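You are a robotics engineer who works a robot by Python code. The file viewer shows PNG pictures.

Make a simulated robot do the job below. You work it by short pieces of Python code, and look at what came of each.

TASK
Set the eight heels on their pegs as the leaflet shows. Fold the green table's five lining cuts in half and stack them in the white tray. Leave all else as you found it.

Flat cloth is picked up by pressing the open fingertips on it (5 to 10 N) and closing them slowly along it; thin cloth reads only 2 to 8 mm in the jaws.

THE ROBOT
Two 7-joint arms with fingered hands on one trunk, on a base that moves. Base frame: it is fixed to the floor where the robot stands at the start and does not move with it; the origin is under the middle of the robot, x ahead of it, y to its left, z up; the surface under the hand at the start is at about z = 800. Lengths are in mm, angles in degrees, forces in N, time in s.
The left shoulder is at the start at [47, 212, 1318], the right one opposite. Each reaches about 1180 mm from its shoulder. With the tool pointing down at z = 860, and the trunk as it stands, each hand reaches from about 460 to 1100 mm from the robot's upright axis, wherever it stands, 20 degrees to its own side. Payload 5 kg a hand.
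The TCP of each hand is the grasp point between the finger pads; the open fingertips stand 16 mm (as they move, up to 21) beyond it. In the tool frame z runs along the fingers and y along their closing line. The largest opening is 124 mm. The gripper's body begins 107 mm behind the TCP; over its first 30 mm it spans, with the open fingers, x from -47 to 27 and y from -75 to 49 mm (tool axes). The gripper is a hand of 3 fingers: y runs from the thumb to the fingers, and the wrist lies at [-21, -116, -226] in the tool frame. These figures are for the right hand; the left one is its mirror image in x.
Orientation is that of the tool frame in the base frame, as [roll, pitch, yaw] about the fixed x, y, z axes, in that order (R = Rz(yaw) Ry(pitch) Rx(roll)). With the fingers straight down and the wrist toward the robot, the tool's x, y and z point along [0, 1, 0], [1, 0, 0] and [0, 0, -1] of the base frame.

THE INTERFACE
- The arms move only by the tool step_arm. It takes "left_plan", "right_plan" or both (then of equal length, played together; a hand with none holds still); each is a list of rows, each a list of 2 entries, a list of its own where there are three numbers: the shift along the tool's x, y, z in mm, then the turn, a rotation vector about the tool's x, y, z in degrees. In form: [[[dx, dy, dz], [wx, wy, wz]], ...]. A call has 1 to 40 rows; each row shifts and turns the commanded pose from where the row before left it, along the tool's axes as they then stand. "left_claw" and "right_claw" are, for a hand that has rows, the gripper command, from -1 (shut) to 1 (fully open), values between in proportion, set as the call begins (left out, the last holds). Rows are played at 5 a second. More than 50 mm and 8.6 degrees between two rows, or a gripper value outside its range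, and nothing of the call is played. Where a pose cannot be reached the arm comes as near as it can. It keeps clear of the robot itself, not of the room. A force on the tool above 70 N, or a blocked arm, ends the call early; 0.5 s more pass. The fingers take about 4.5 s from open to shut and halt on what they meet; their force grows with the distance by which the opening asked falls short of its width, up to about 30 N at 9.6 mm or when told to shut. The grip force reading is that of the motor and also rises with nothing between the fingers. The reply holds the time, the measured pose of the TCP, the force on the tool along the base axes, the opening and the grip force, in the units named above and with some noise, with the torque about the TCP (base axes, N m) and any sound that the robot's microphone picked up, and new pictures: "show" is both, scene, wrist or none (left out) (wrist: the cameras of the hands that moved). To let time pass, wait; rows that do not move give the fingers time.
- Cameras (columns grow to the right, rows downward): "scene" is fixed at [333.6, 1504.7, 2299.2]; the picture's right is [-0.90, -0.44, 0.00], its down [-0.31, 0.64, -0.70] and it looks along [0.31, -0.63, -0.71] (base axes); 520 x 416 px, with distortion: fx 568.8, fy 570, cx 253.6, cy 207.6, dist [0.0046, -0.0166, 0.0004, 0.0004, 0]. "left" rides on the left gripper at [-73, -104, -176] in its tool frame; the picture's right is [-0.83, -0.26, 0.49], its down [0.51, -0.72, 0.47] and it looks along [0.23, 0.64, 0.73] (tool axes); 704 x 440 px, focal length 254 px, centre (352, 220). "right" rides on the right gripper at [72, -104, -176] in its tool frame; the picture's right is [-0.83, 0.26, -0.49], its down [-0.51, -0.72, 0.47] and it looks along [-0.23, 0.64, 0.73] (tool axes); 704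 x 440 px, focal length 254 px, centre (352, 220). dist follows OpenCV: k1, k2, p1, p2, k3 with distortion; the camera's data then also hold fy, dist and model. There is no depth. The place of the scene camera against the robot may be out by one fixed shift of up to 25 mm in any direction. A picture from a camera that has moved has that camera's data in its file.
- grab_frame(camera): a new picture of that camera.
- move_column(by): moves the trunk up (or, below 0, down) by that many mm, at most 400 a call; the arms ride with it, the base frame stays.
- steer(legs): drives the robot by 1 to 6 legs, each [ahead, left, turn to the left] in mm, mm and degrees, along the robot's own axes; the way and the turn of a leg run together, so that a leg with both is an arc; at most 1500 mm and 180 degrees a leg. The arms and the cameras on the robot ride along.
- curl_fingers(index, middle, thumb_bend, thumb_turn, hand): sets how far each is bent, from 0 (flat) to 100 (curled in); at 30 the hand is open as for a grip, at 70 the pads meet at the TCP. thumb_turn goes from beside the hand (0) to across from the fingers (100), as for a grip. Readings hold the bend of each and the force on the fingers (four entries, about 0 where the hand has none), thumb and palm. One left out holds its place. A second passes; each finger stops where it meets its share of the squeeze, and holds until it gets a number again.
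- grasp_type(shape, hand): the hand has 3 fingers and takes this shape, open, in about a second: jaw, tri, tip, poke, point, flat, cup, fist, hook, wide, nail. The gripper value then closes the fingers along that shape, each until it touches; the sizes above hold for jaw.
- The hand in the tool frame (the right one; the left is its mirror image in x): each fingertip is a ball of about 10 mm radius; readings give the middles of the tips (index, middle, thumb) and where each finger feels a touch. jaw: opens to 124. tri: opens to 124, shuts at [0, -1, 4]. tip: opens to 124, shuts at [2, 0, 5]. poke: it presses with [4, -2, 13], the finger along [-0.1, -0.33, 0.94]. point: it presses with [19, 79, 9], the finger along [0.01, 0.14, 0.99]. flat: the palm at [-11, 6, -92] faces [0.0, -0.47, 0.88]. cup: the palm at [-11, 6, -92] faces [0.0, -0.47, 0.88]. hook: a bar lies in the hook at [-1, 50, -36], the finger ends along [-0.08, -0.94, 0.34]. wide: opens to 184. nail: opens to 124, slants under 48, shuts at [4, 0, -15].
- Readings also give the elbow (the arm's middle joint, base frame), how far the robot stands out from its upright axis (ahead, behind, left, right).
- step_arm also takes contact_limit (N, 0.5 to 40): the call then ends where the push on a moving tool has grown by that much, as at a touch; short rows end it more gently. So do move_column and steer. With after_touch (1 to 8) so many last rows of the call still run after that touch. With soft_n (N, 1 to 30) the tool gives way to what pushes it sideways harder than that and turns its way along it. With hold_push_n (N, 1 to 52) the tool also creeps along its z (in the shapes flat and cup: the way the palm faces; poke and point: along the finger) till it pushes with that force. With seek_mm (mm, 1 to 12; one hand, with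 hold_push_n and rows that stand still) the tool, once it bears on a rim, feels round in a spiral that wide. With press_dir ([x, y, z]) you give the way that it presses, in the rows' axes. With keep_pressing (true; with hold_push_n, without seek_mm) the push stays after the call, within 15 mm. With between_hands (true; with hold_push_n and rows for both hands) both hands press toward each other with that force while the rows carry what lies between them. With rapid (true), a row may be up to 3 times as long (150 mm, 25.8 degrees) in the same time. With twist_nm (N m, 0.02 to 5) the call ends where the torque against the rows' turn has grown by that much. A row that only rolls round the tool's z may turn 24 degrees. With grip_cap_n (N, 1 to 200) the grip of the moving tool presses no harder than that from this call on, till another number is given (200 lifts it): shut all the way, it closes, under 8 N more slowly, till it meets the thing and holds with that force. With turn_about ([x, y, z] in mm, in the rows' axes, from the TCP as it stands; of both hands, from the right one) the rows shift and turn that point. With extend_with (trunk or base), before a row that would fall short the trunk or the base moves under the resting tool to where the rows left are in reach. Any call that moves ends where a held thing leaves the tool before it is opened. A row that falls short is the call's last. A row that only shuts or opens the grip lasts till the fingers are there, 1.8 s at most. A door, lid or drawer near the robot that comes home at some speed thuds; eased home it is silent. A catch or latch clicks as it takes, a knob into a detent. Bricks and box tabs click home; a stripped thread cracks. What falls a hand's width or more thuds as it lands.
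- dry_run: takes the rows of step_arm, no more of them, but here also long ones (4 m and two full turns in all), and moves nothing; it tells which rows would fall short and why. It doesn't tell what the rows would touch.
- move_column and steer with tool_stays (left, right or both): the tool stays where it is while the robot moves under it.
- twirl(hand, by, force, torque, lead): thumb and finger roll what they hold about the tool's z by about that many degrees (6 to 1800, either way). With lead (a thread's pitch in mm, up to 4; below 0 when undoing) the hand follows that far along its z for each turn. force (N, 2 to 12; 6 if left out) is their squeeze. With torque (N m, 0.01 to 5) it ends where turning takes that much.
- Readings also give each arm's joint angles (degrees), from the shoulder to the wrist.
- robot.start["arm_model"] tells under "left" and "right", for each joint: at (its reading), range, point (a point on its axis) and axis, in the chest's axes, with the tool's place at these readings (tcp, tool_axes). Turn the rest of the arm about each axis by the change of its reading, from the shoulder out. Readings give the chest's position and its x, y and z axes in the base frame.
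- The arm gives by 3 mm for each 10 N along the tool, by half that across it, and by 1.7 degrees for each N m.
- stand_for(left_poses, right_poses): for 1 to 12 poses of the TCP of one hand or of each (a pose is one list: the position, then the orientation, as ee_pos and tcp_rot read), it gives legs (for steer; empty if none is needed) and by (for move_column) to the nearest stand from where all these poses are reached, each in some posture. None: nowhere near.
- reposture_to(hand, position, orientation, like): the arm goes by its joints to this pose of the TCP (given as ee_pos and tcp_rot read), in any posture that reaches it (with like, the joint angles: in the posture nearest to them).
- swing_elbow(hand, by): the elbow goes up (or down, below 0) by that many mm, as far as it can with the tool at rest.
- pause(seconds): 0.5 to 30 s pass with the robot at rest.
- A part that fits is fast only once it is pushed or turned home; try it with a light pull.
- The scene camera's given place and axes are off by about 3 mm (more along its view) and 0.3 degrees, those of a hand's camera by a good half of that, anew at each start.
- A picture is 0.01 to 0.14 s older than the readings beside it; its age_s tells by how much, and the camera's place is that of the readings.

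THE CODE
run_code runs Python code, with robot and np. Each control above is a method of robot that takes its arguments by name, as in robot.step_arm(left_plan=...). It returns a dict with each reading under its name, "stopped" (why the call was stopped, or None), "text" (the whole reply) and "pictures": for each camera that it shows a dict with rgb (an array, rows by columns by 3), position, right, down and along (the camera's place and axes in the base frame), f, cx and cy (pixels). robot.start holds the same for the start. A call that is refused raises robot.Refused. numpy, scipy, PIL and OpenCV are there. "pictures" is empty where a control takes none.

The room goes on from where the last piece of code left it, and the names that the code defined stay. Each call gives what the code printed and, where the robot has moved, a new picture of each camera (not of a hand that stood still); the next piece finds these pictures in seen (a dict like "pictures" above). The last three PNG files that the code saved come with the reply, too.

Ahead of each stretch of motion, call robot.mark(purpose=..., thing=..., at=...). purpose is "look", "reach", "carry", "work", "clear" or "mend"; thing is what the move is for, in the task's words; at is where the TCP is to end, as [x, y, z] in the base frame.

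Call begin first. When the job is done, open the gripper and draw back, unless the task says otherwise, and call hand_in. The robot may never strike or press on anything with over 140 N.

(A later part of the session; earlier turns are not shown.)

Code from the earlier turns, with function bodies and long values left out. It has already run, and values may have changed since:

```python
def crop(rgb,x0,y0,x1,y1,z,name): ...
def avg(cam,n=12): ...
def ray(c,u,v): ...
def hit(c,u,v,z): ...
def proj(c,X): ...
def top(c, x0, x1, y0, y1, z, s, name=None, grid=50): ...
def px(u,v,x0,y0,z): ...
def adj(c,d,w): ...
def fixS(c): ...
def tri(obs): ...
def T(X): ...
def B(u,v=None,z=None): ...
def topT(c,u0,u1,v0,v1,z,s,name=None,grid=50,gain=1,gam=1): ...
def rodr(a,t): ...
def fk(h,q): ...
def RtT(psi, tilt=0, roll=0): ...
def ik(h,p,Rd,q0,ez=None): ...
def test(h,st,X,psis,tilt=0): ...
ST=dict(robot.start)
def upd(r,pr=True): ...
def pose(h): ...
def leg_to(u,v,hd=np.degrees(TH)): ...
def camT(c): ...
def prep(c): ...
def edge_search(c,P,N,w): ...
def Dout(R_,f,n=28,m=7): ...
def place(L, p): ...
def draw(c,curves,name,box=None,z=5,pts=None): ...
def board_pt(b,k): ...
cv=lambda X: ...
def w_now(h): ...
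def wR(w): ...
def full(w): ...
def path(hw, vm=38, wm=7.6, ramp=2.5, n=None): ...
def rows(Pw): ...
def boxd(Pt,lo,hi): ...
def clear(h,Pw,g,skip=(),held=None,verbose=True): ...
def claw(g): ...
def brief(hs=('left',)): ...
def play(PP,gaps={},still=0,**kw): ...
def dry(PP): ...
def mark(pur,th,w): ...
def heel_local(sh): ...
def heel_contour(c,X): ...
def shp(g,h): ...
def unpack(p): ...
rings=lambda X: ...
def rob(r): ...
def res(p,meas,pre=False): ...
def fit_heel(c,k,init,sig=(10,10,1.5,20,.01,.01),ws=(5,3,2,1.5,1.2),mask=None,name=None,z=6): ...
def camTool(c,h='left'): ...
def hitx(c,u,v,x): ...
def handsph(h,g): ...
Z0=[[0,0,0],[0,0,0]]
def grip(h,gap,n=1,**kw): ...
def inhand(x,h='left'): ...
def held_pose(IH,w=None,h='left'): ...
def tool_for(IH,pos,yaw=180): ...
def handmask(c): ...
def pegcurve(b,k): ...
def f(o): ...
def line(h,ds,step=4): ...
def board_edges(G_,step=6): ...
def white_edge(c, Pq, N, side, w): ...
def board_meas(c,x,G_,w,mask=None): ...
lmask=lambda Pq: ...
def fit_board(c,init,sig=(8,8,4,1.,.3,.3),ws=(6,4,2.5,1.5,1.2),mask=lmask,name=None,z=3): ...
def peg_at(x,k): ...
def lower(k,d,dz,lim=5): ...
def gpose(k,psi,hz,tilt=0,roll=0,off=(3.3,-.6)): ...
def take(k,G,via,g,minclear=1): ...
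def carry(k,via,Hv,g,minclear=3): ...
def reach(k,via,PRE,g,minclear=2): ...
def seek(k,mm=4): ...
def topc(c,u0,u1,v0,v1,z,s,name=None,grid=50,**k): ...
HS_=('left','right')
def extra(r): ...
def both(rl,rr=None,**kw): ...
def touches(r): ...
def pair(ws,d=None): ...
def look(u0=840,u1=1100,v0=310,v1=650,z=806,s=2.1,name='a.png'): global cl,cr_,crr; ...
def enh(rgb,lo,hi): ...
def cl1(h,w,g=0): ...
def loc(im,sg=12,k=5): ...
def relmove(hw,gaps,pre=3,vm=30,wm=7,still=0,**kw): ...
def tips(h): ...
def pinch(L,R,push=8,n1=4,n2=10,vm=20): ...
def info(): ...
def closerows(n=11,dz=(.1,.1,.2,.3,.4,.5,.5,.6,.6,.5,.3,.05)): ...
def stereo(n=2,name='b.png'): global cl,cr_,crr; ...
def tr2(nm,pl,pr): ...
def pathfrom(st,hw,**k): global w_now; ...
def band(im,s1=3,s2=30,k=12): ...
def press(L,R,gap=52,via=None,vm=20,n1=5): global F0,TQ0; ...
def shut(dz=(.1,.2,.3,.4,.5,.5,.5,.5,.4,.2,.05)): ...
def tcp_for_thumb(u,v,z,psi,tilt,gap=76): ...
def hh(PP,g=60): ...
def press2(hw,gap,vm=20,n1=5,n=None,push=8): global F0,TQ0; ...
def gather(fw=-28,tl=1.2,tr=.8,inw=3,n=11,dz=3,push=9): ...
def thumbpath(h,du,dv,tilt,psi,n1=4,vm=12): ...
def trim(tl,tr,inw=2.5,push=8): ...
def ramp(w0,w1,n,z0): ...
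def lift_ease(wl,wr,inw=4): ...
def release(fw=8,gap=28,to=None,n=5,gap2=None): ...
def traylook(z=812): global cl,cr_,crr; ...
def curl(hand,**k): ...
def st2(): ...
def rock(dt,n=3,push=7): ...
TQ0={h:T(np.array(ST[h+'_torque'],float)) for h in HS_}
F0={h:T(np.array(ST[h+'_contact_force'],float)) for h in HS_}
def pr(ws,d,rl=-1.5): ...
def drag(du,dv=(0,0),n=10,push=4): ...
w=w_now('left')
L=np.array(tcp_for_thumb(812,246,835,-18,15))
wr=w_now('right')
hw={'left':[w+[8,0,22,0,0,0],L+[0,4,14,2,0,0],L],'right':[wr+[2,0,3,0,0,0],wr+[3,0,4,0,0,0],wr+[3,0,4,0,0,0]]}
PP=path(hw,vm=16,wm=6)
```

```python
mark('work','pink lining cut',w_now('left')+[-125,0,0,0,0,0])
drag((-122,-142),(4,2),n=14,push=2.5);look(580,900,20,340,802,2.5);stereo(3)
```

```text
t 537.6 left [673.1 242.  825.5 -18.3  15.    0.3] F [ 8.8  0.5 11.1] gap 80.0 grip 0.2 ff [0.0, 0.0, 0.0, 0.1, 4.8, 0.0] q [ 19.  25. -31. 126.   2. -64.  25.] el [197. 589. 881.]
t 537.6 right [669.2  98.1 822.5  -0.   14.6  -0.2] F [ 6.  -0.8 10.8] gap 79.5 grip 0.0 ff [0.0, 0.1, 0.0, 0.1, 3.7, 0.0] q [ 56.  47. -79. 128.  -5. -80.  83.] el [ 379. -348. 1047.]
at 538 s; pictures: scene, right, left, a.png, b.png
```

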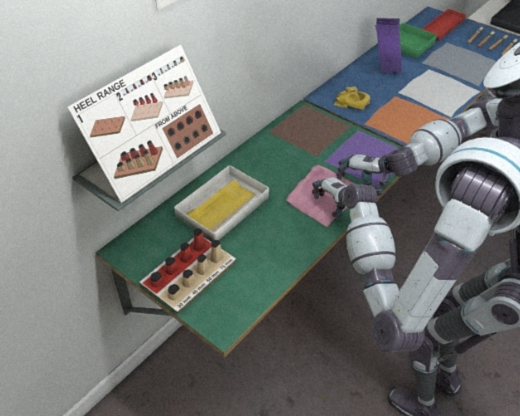

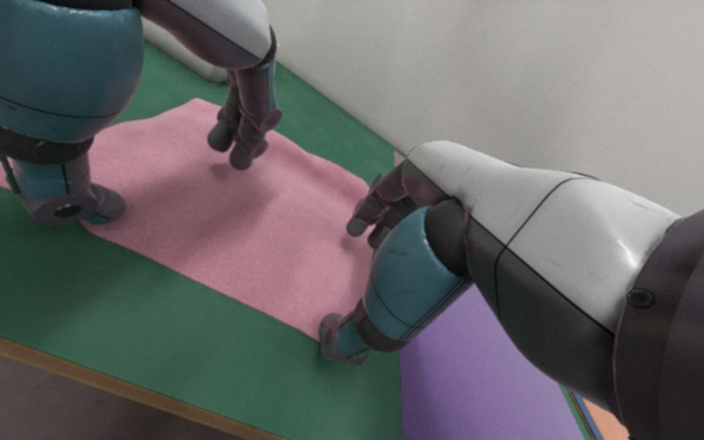

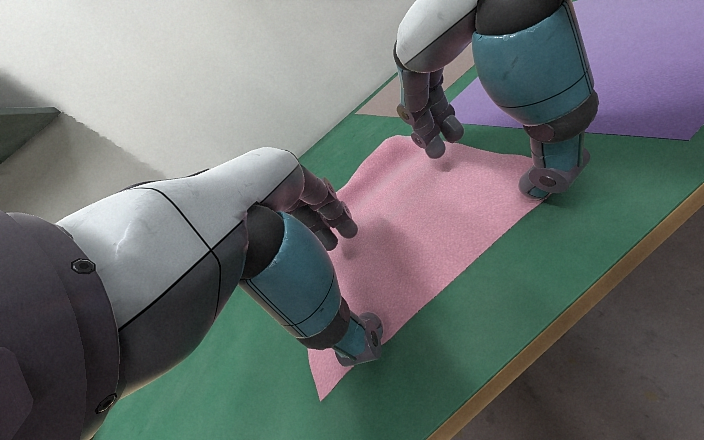

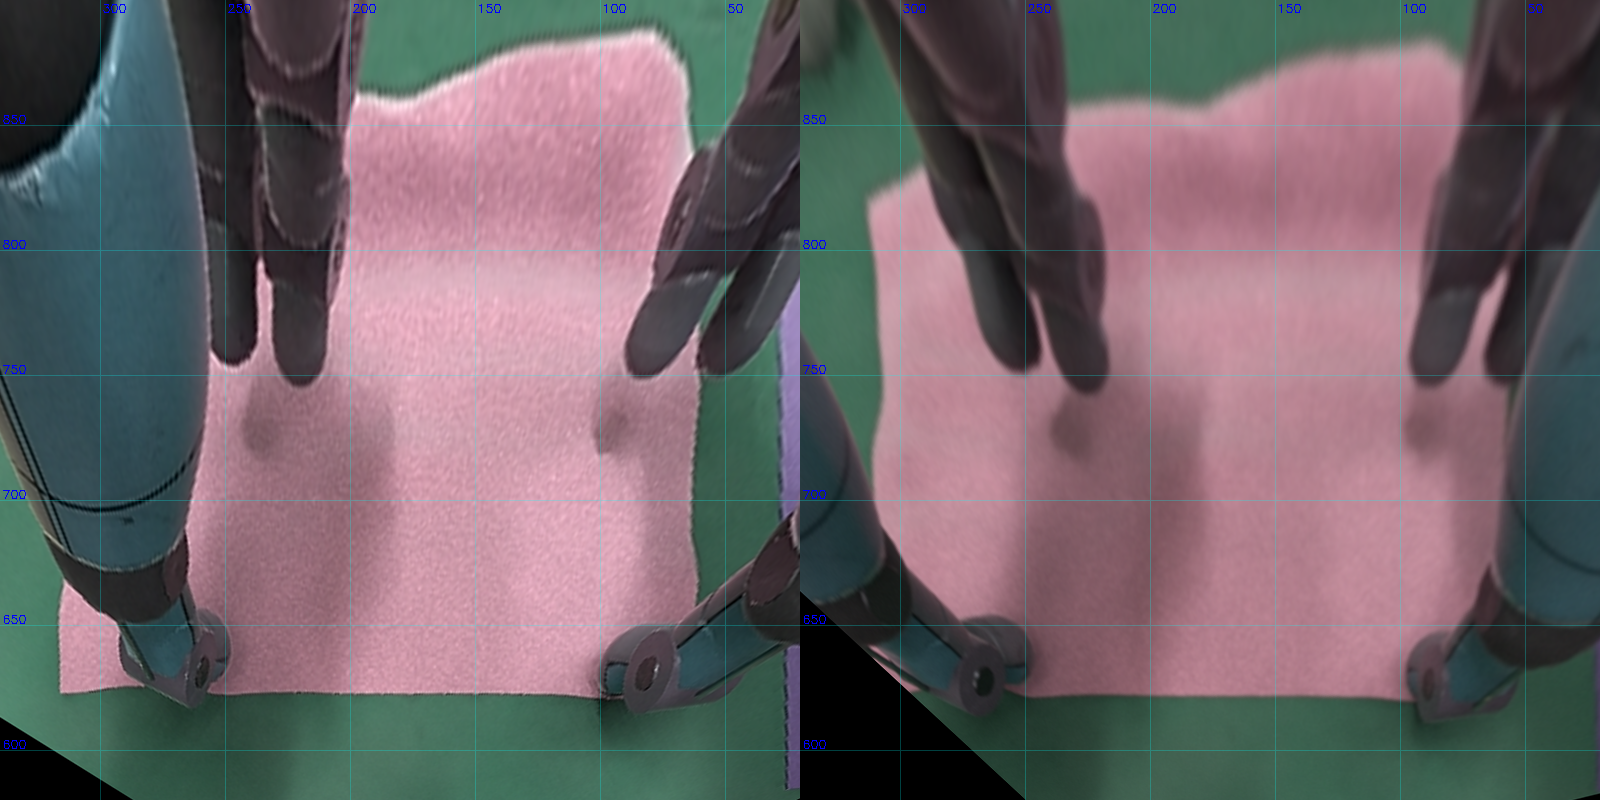

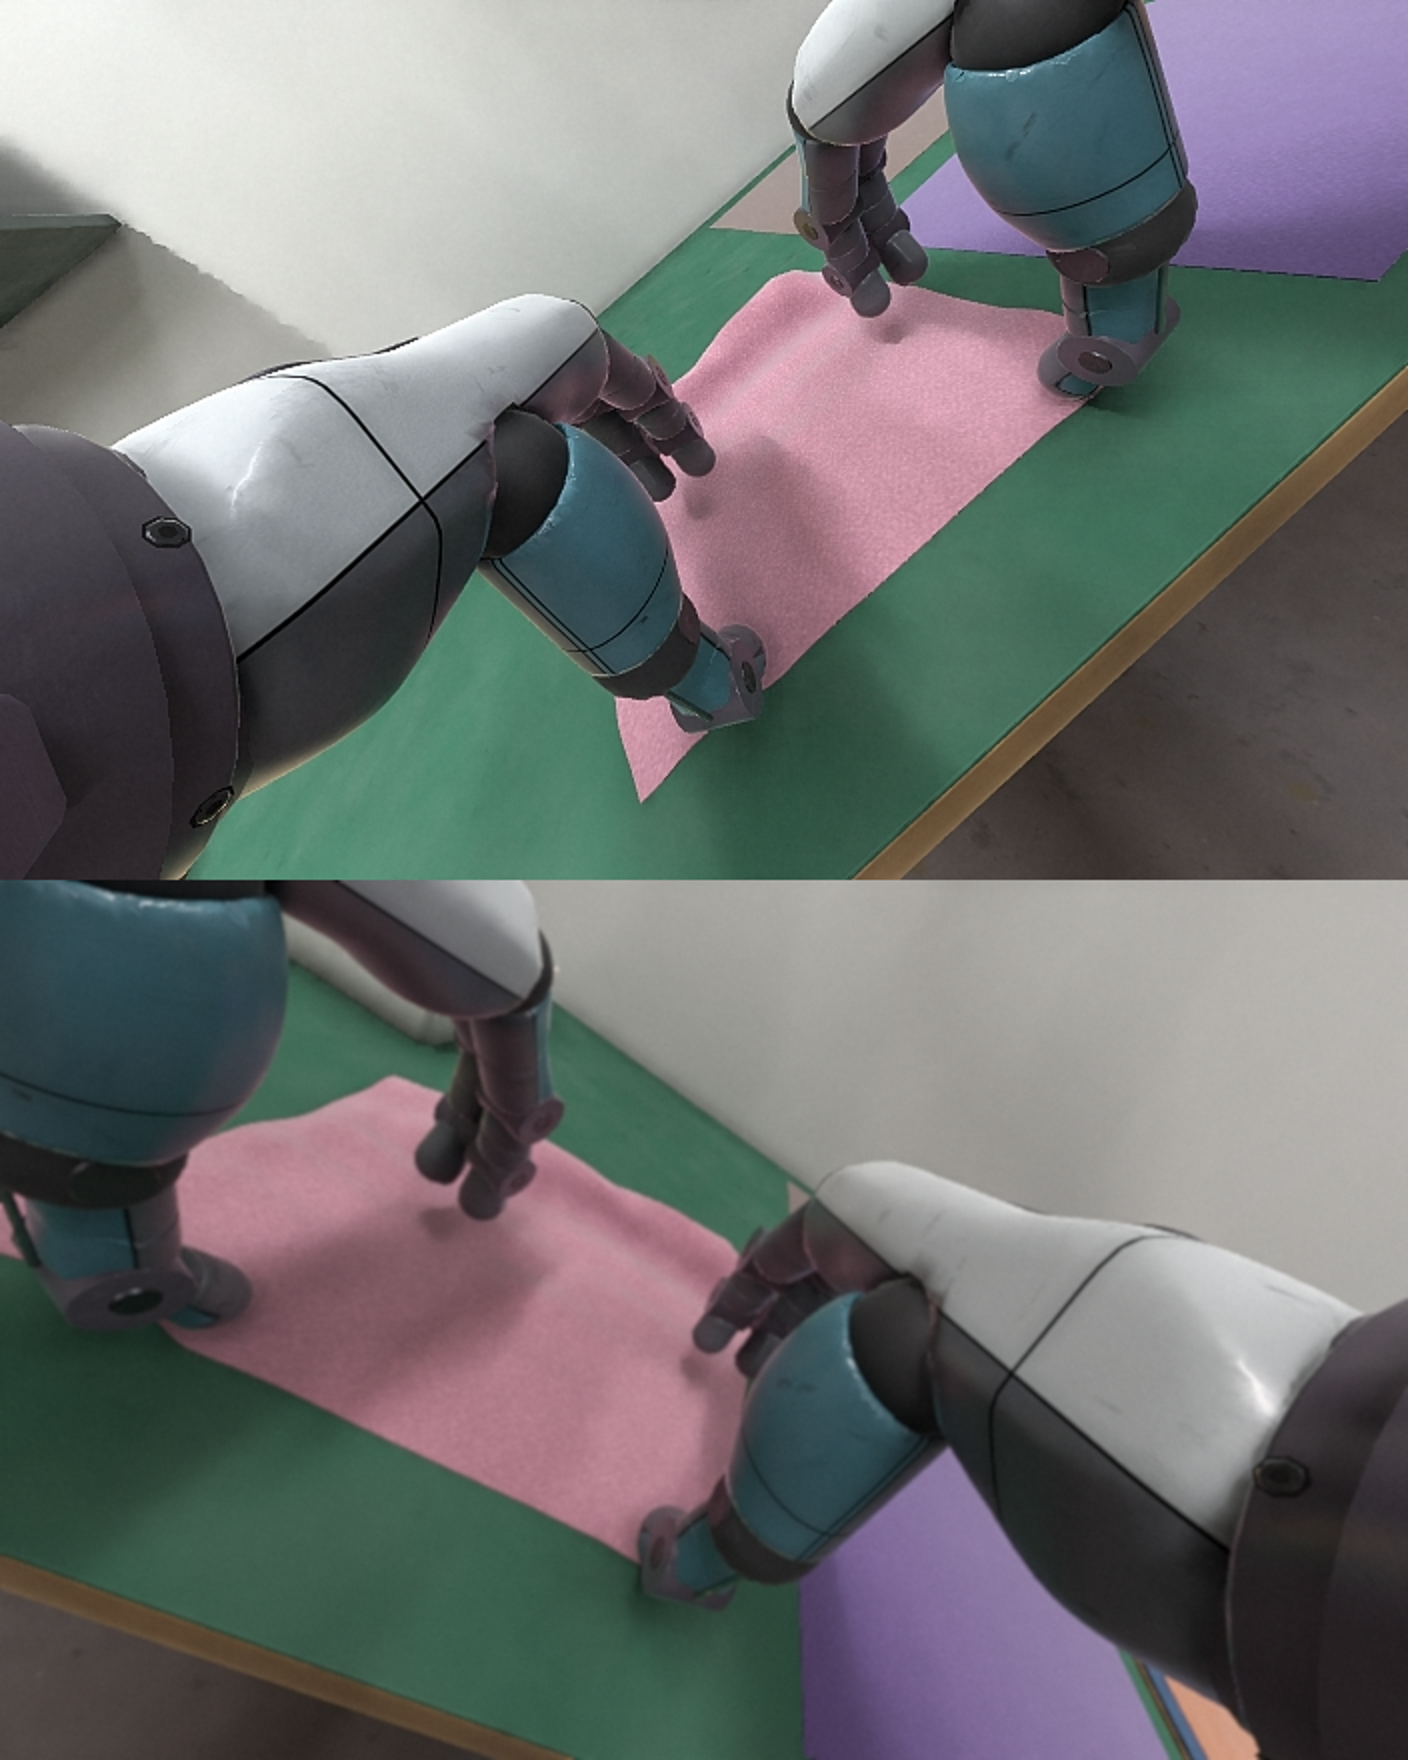

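```python
mark('work','pink lining cut',w_now('left')+[-45,0,0,0,0,0])
drag((-48,-46),(0,0),n=6,push=2.5);look(560,880,20,340,802,2.5);stereo(3)
sc=avg('scene',8); crop(sc['rgb'],260,140,380,240,8,'c.png')
```

```text
t 539.4 left [623.9 241.4 826.4 -18.3  14.9   0.3] F [ 8.8  0.5 10.9] gap 82.1 grip 0.0 ff [0.1, 0.0, 0.1, 0.1, 6.6, 0.1] q [ 14.  26. -31. 132.  -1. -64.  26.] el [154. 596. 882.]
t 539.4 right [622.5  99.1 821.    0.1  14.7  -0.2] F [ 5.3 -0.5  8.2] gap 79.2 grip 0.1 ff [0.1, 0.0, 0.1, 0.0, 1.7, 0.0] q [ 53.  48. -80. 132. -10. -82.  84.] el [ 357. -353. 1037.]
at 546 s; pictures: scene, right, left, a.png, b.png, c.png
```

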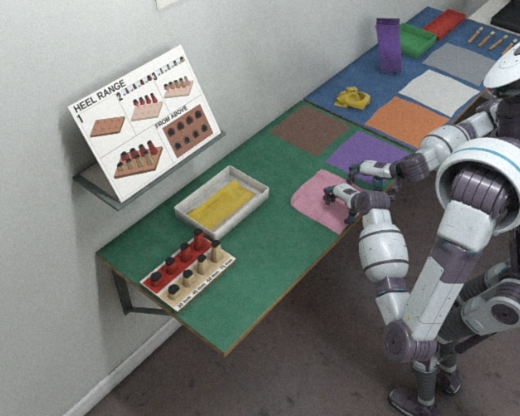

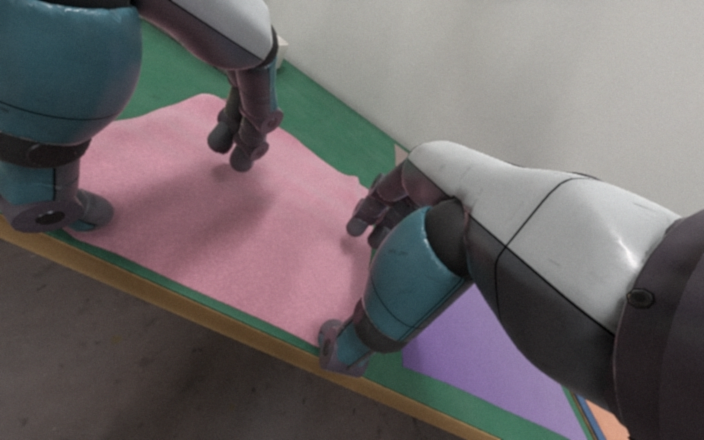

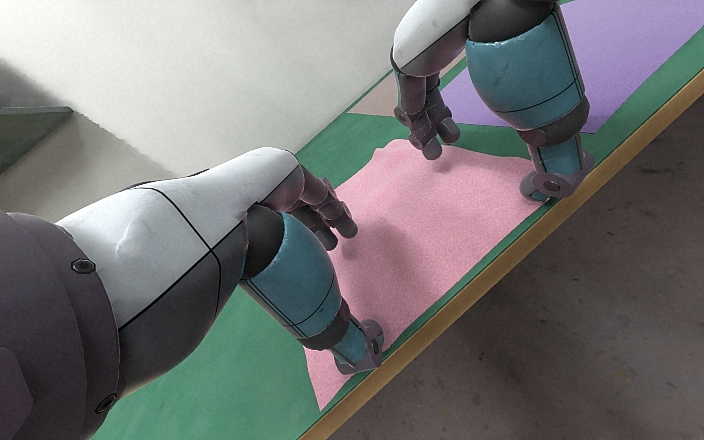

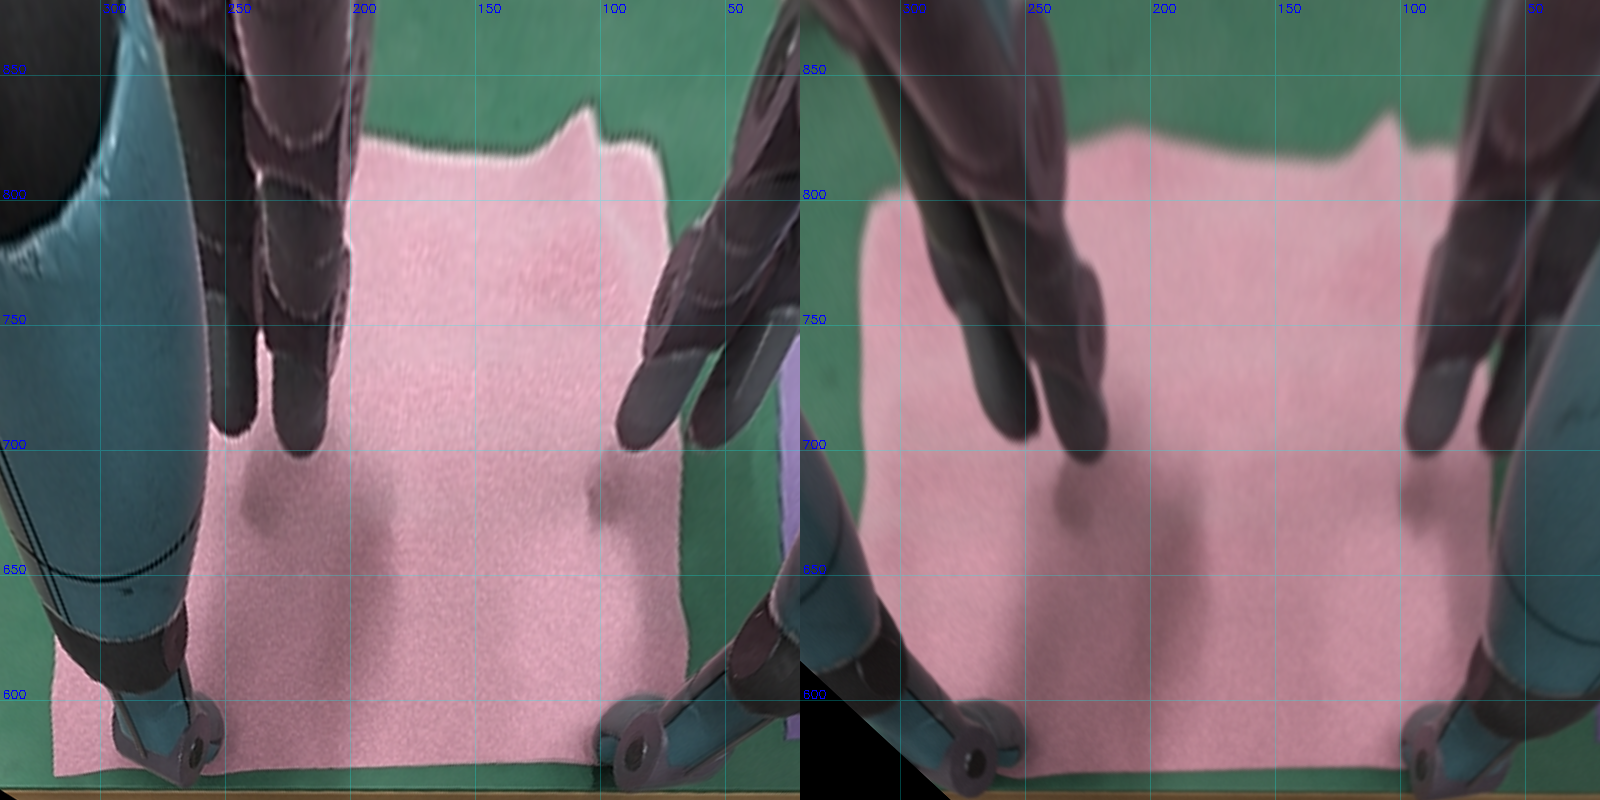

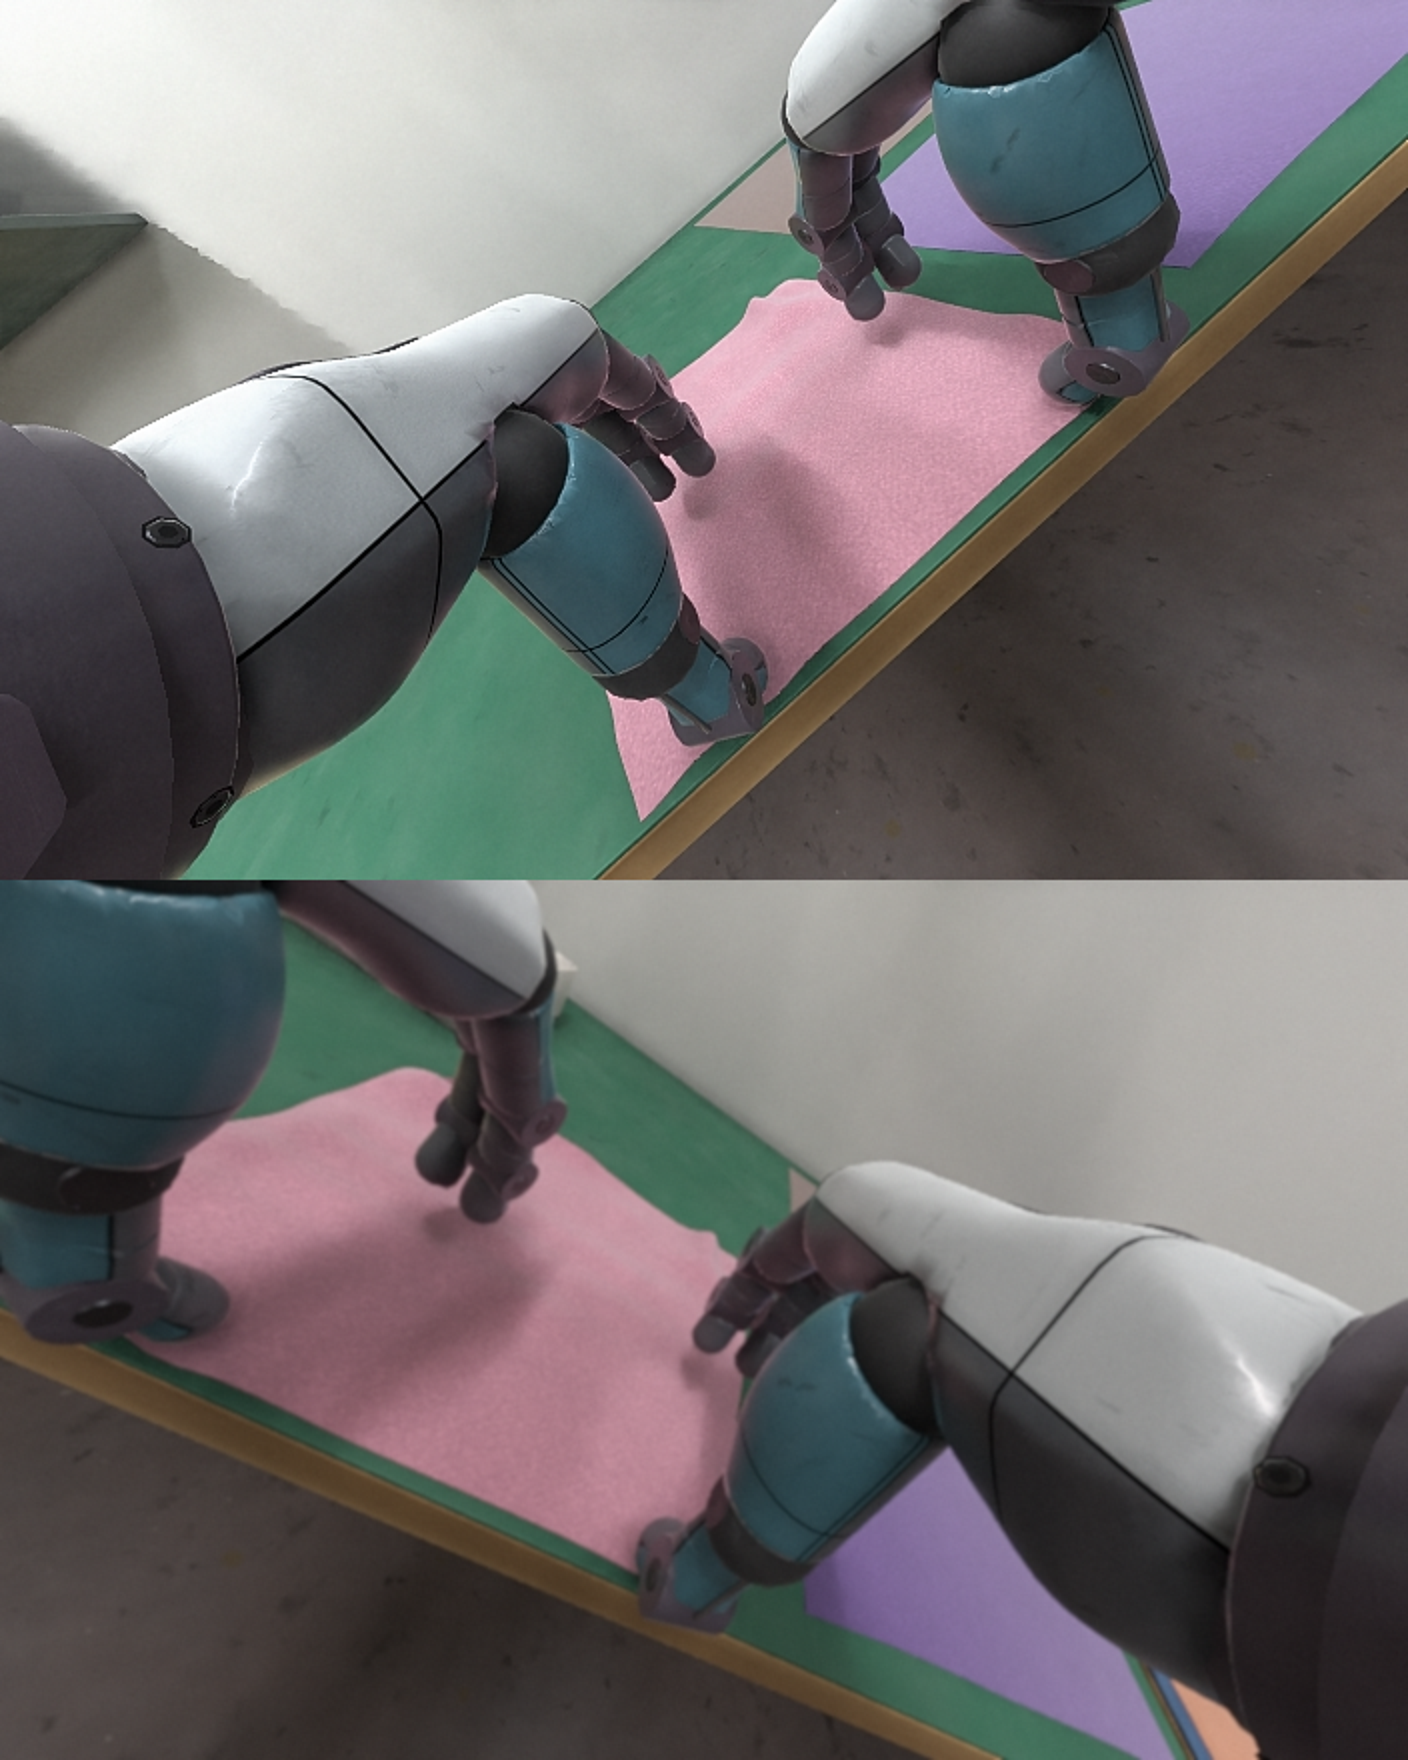

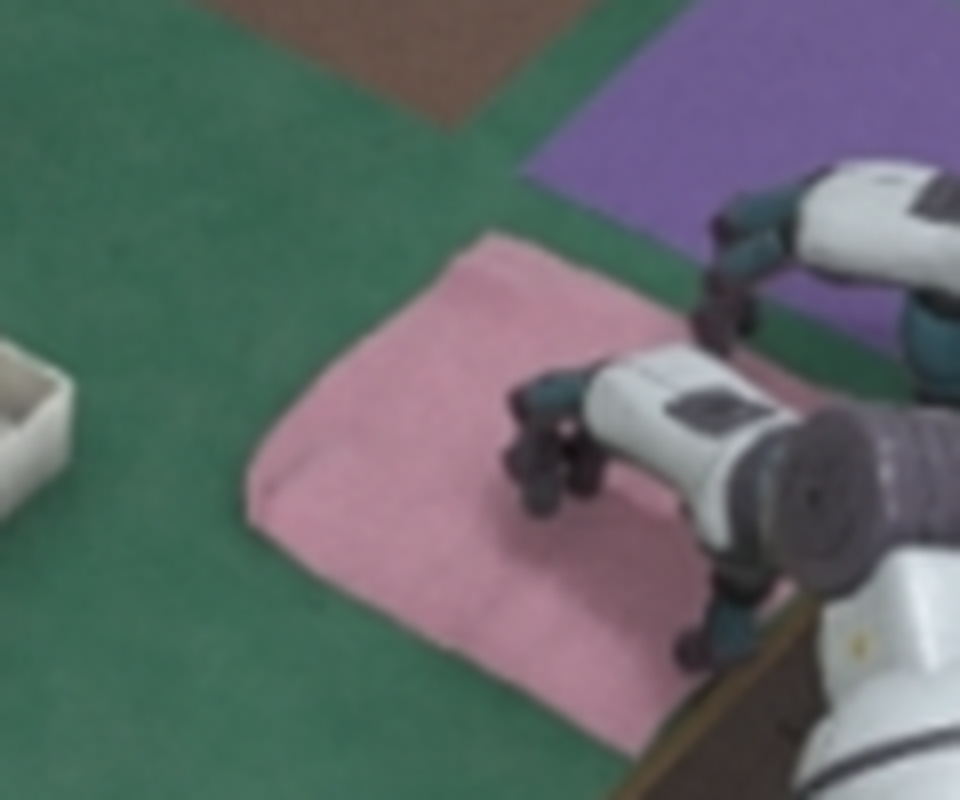

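```python
look(540,900,20,360,803,2.2)
stereo(2)
sc=robot.grab_frame(camera='scene')
print(sc.keys())
```

```text
dict_keys(['stopped', 'text', 'taken', 'pictures'])
at 552 s; pictures: a.png, b.png
```

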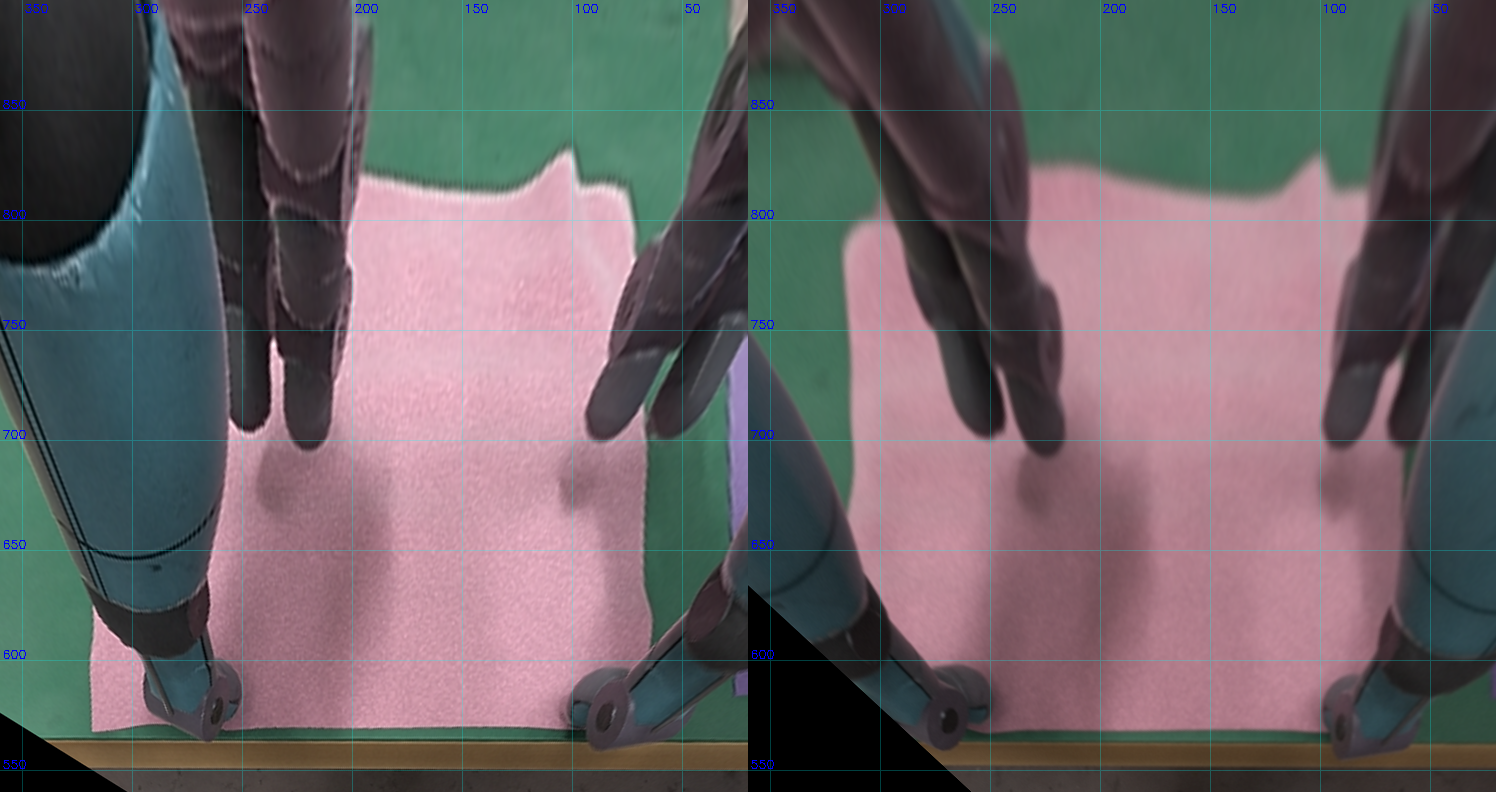

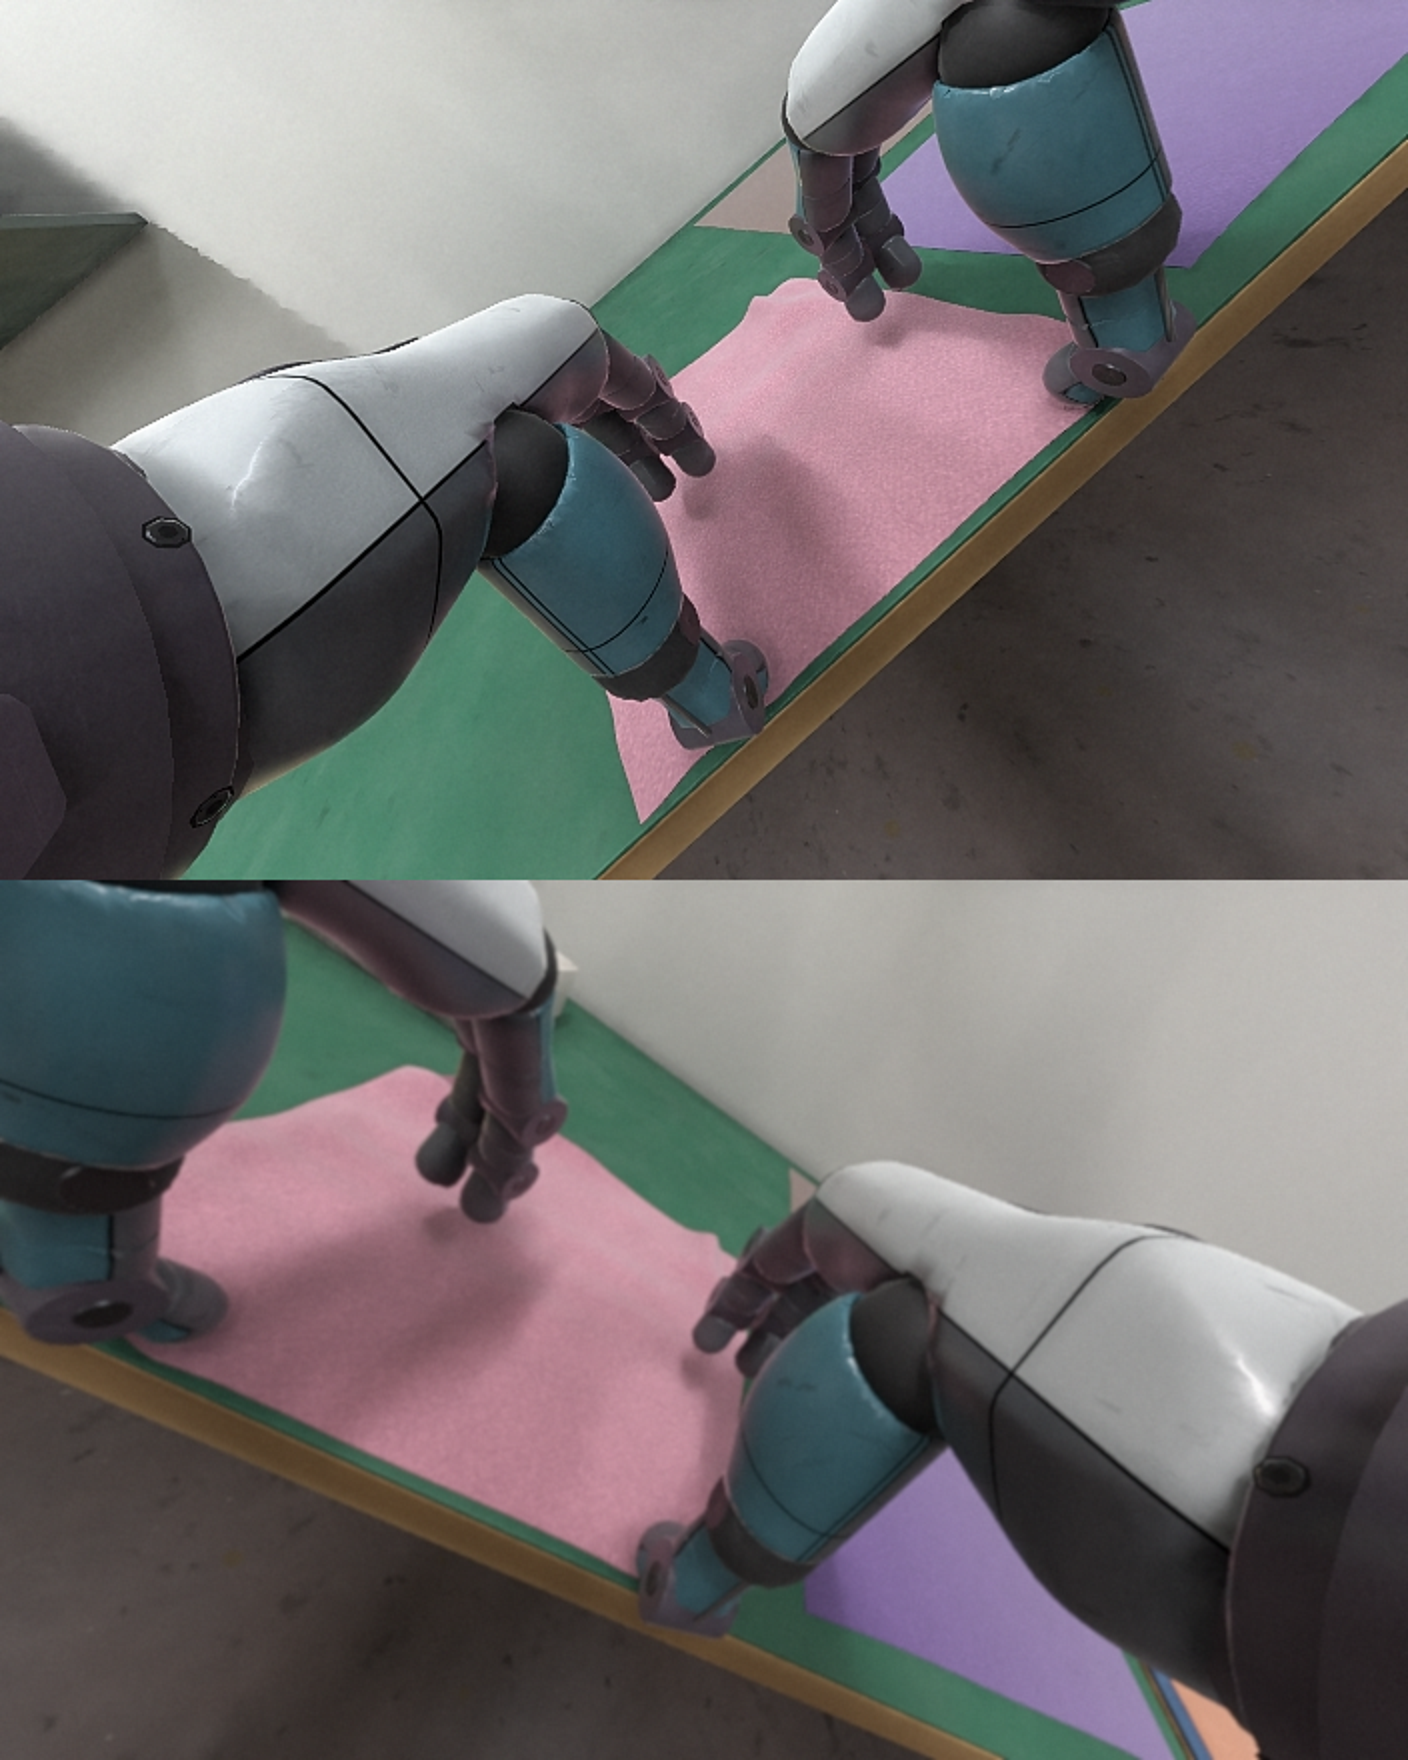

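```python
hw={'left':[[624,243,850,-16,13,0],[671,285,852,0,0,-1]],'right':[[622,99,846,0,13,0],[667.7,100,848.6,0,0,1]]}
PP=path(hw,vm=22)
for h in PP: clear(h,PP[h],76)
print(hh(PP,76))
robot.mark(purpose='reach',thing='pink lining cut',at=B(np.array([671,285,820.])).round(1).tolist())
play(PP)
info()
look(540,900,20,360,803,2.2)
```

```text
left 7 rows; ik err 0.0; q [ 24.  18. -25. 127.   2. -91.  31.] hand-table -2@0;
right 7 rows; ik err 0.0; q [ 61.  46. -73. 127.  18. -83.  76.] hand-table -7@0;
(np.float64(15.8), 4, (np.int64(36), np.int64(36)), 40)
t 554.7 left [669.7 285.3 846.9   0.1   0.2  -1.1] F [ 1.4  1.2 -1.5] gap 77.4 grip 0.0 ff [0.1, 0.0, 0.1, 0.0, 0.0, 0.1] q [ 23.  18. -25. 127.   1. -90.  31.] el [231. 533. 864.]
t 554.7 right [666.5  99.4 845.7  -0.3   0.3   0.9] F [-0.2 -0.7  0.2] gap 75.7 grip 0.1 ff [0.0, 0.0, 0.0, 0.1, 0.0, 0.1] q [ 61.  46. -73. 127.  18. -83.  76.] el [ 405. -344. 1065.]
["left joints allow a turn about the tool's z of: [250.0, -50.0]", "right joints allow a turn about the tool's z of: [40.0, -250.0]"]
left tips [[-9.2, 47.3, 4.5], [15.6, 47.0, 4.3], [-0.4, -49.1, 4.1]] torque [-0.21  0.11 -0.12]
right tips [[8.9, 46.7, 4.4], [-15.8, 47.3, 3.7], [0.2, -49.1, 4.4]] torque [ 0.11 -0.02  0.06]
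at 555 s; pictures: scene, right, left, a.png
```

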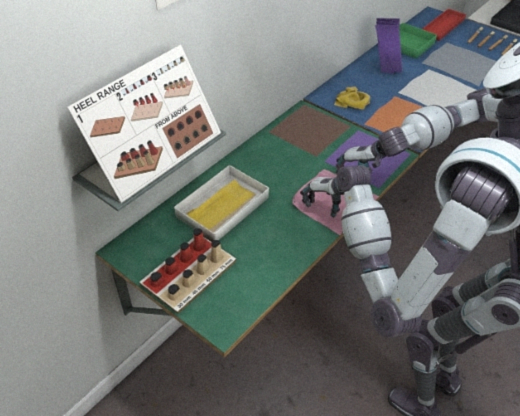

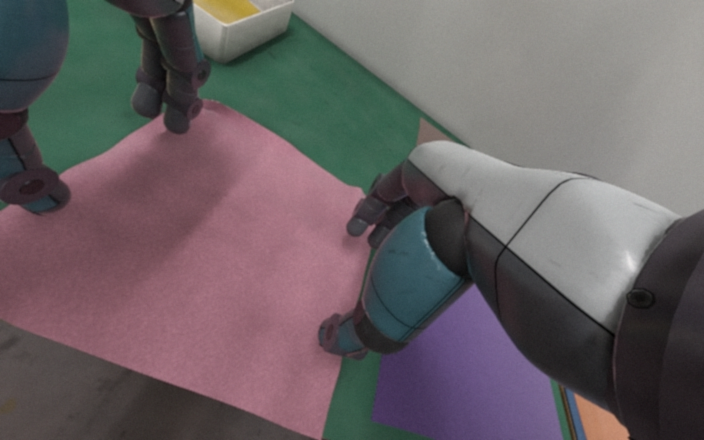

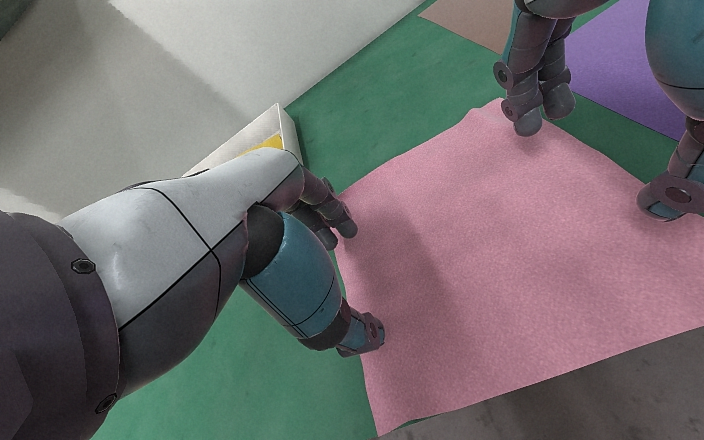

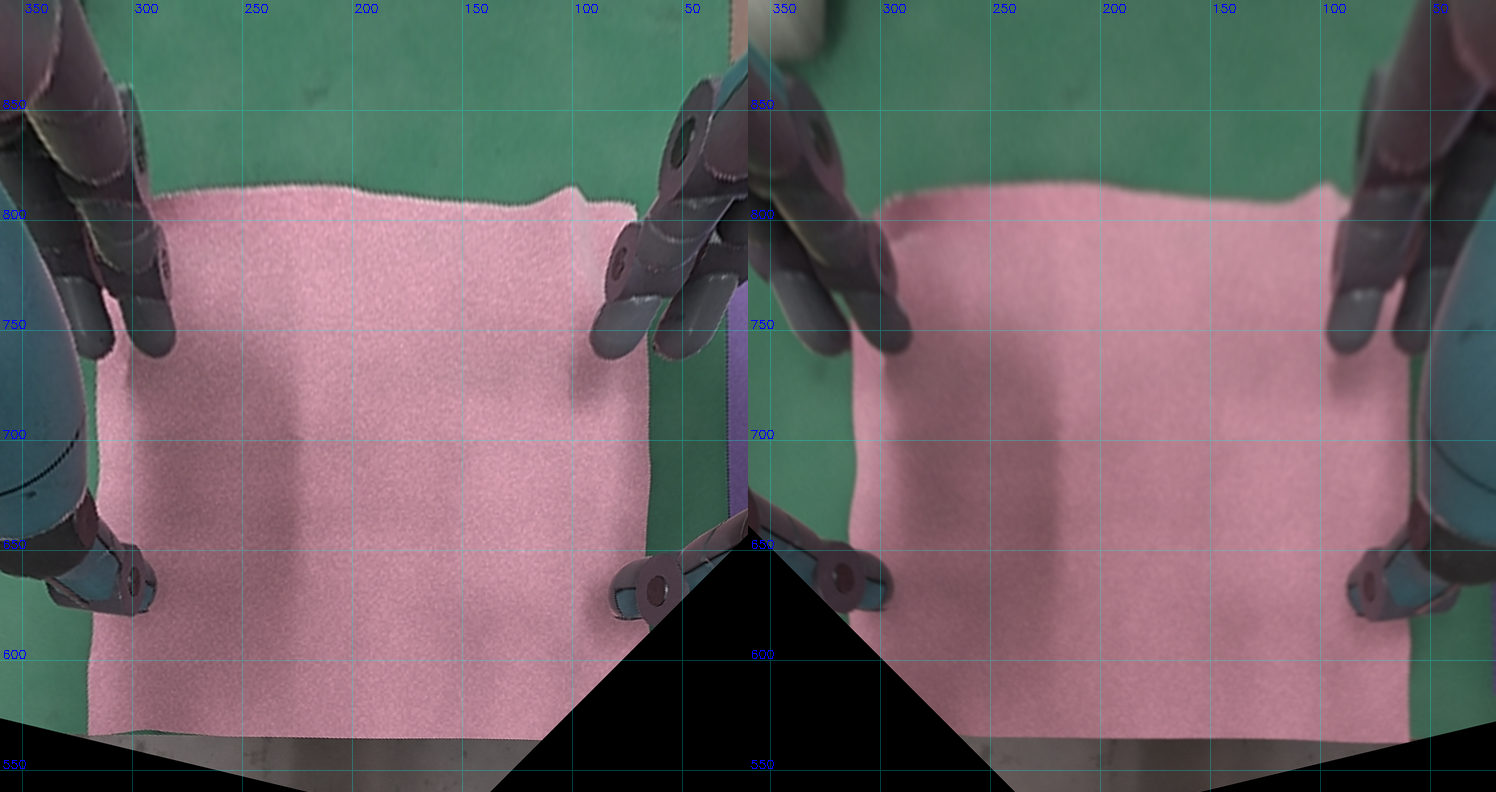

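```python
for h in HS_: curl(h,index=40,middle=40,thumb_bend=69)
info()
for h in HS_: print(ST[h+'_bend'])
```

```text
left tips [[-8.8, 56.9, 5.1], [15.6, 55.5, 4.2], [-4.1, -13.6, 4.4]] torque [-0.24  0.11 -0.14]
right tips [[9.4, 56.1, 4.7], [-15.6, 56.2, 4.5], [4.3, -13.3, 4.4]] torque [ 0.13 -0.03  0.08]
[40.0, 40.0, 70.0, 100.0]
[40.0, 40.0, 69.0, 100.0]
at 557 s; pictures: scene, right, left
```

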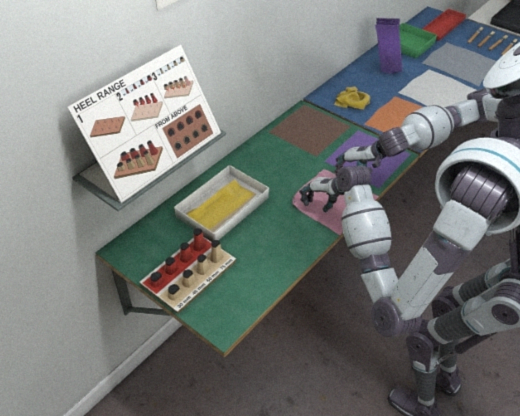

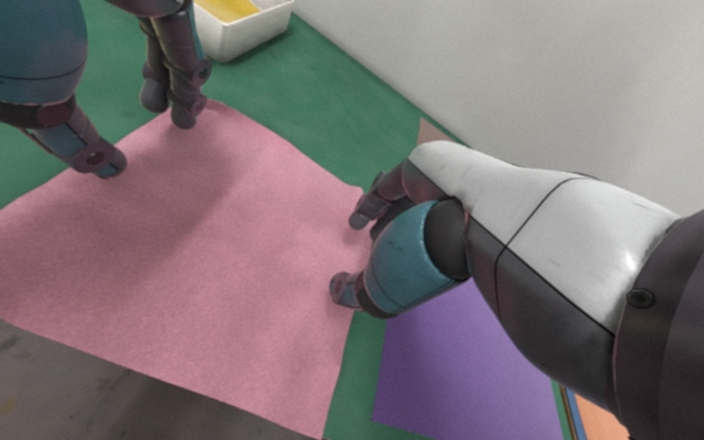

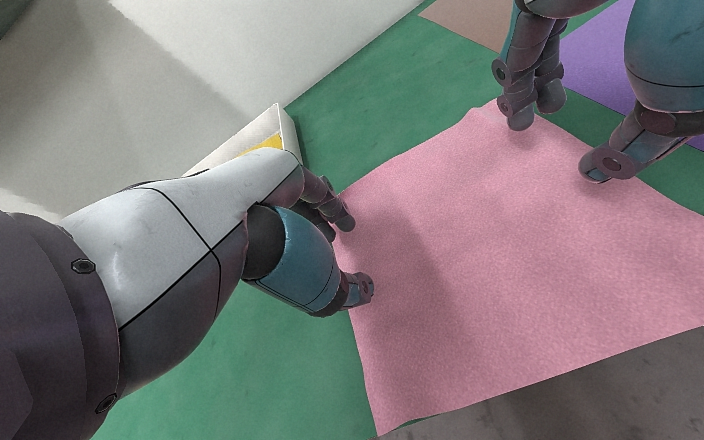

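```python
def press3(hw,vm=20,n1=5,n=None,push=9,gap=60):
    global TQ0,F0
    PP=path(hw,vm=vm,n=n)
    for h in PP: clear(h,PP[h],gap)
    play(PP)
    TQ0={h:T(np.array(ST[h+'_torque'],float)) for h in HS_};F0={h:T(np.array(ST[h+'_contact_force'],float)) for h in HS_}
    both([Z0]*n1,hold_push_n=push);st2()
robot.mark(purpose='reach',thing='pink lining cut',at=B(np.array([666,285,816.])).round(1).tolist())
press3({'left':[[666,285,820.5,0,-0.5,-0.3]],'right':[[662.7,99.5,817,0,-0.8,0.3]]})
for h in HS_: print(ST[h+'_finger forces'])
stereo(2)
```

```text
left 4 rows; ik err 0.0; q [ 22.  18. -26. 125.  -0. -88.  31.] hand-table 4@4;
right 4 rows; ik err 0.0; q [ 60.  46. -74. 125.  16. -81.  76.] hand-table 0@4;
t 557.8 left [666.2 284.6 820.9   0.1  -0.3  -0.5] F [ 1.4  1.3 -1.8] gap 53.9 grip 0.0 ff [0.0, 0.1, 0.1, 0.0, 0.1, 0.1] q [ 22.  18. -25. 125.  -0. -88.  31.] el [218. 534. 863.]
t 557.8 right [662.6  99.3 816.5   0.2  -0.8   0.5] F [-0.4 -1.   0. ] gap 53.9 grip 0.1 ff [0.0, 0.0, 0.0, 0.0, 0.1, 0.0] q [ 59.  46. -74. 125.  16. -81.  76.] el [ 398. -341. 1055.]
["left joints allow a turn about the tool's z of: [250.0, -40.0]", "right joints allow a turn about the tool's z of: [90.0, -250.0]"]
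t 559.3 left [665.2 284.5 816.9   0.1  -0.3  -0.3] F [0.9 0.9 9.3] gap 52.8 grip 0.1 ff [0.0, 0.0, 0.0, 0.1, 0.0, 0.0] q [ 22.  18. -26. 125.  -0. -87.  31.] el [216. 534. 862.]
t 559.3 right [661.8  99.7 812.4   0.1   0.2   0.4] F [-3.1 -1.2 10.3] gap 52.8 grip 5.1 ff [0.1, 9.9, 0.0, 0.0, 0.1, 0.1] q [ 59.  46. -74. 125.  14. -81.  76.] el [ 396. -339. 1051.]
left [665.2 284.5 816.9   0.1  -0.3  -0.3] lever [11.1  4.2 -1.7] tips [[-8.8, 56.9, 5.1], [15.9, 56.7, 5.4], [-4.6, -12.5, 4.3]] bend [40.0, 40.0, 70.0, 100.0]
right [661.8  99.7 812.4   0.1   0.2   0.4] lever [ 10.3  56.4 -20.6] tips [[9.4, 56.1, 4.7], [-14.9, 55.5, 6.1], [3.9, -12.2, 3.4]] bend [40.0, 40.0, 69.0, 100.0]
[0.0, 0.0, 0.0, 0.1, 0.0, 0.0]
[0.1, 9.9, 0.0, 0.0, 0.1, 0.1]
at 559 s; pictures: scene, right, left, b.png
```

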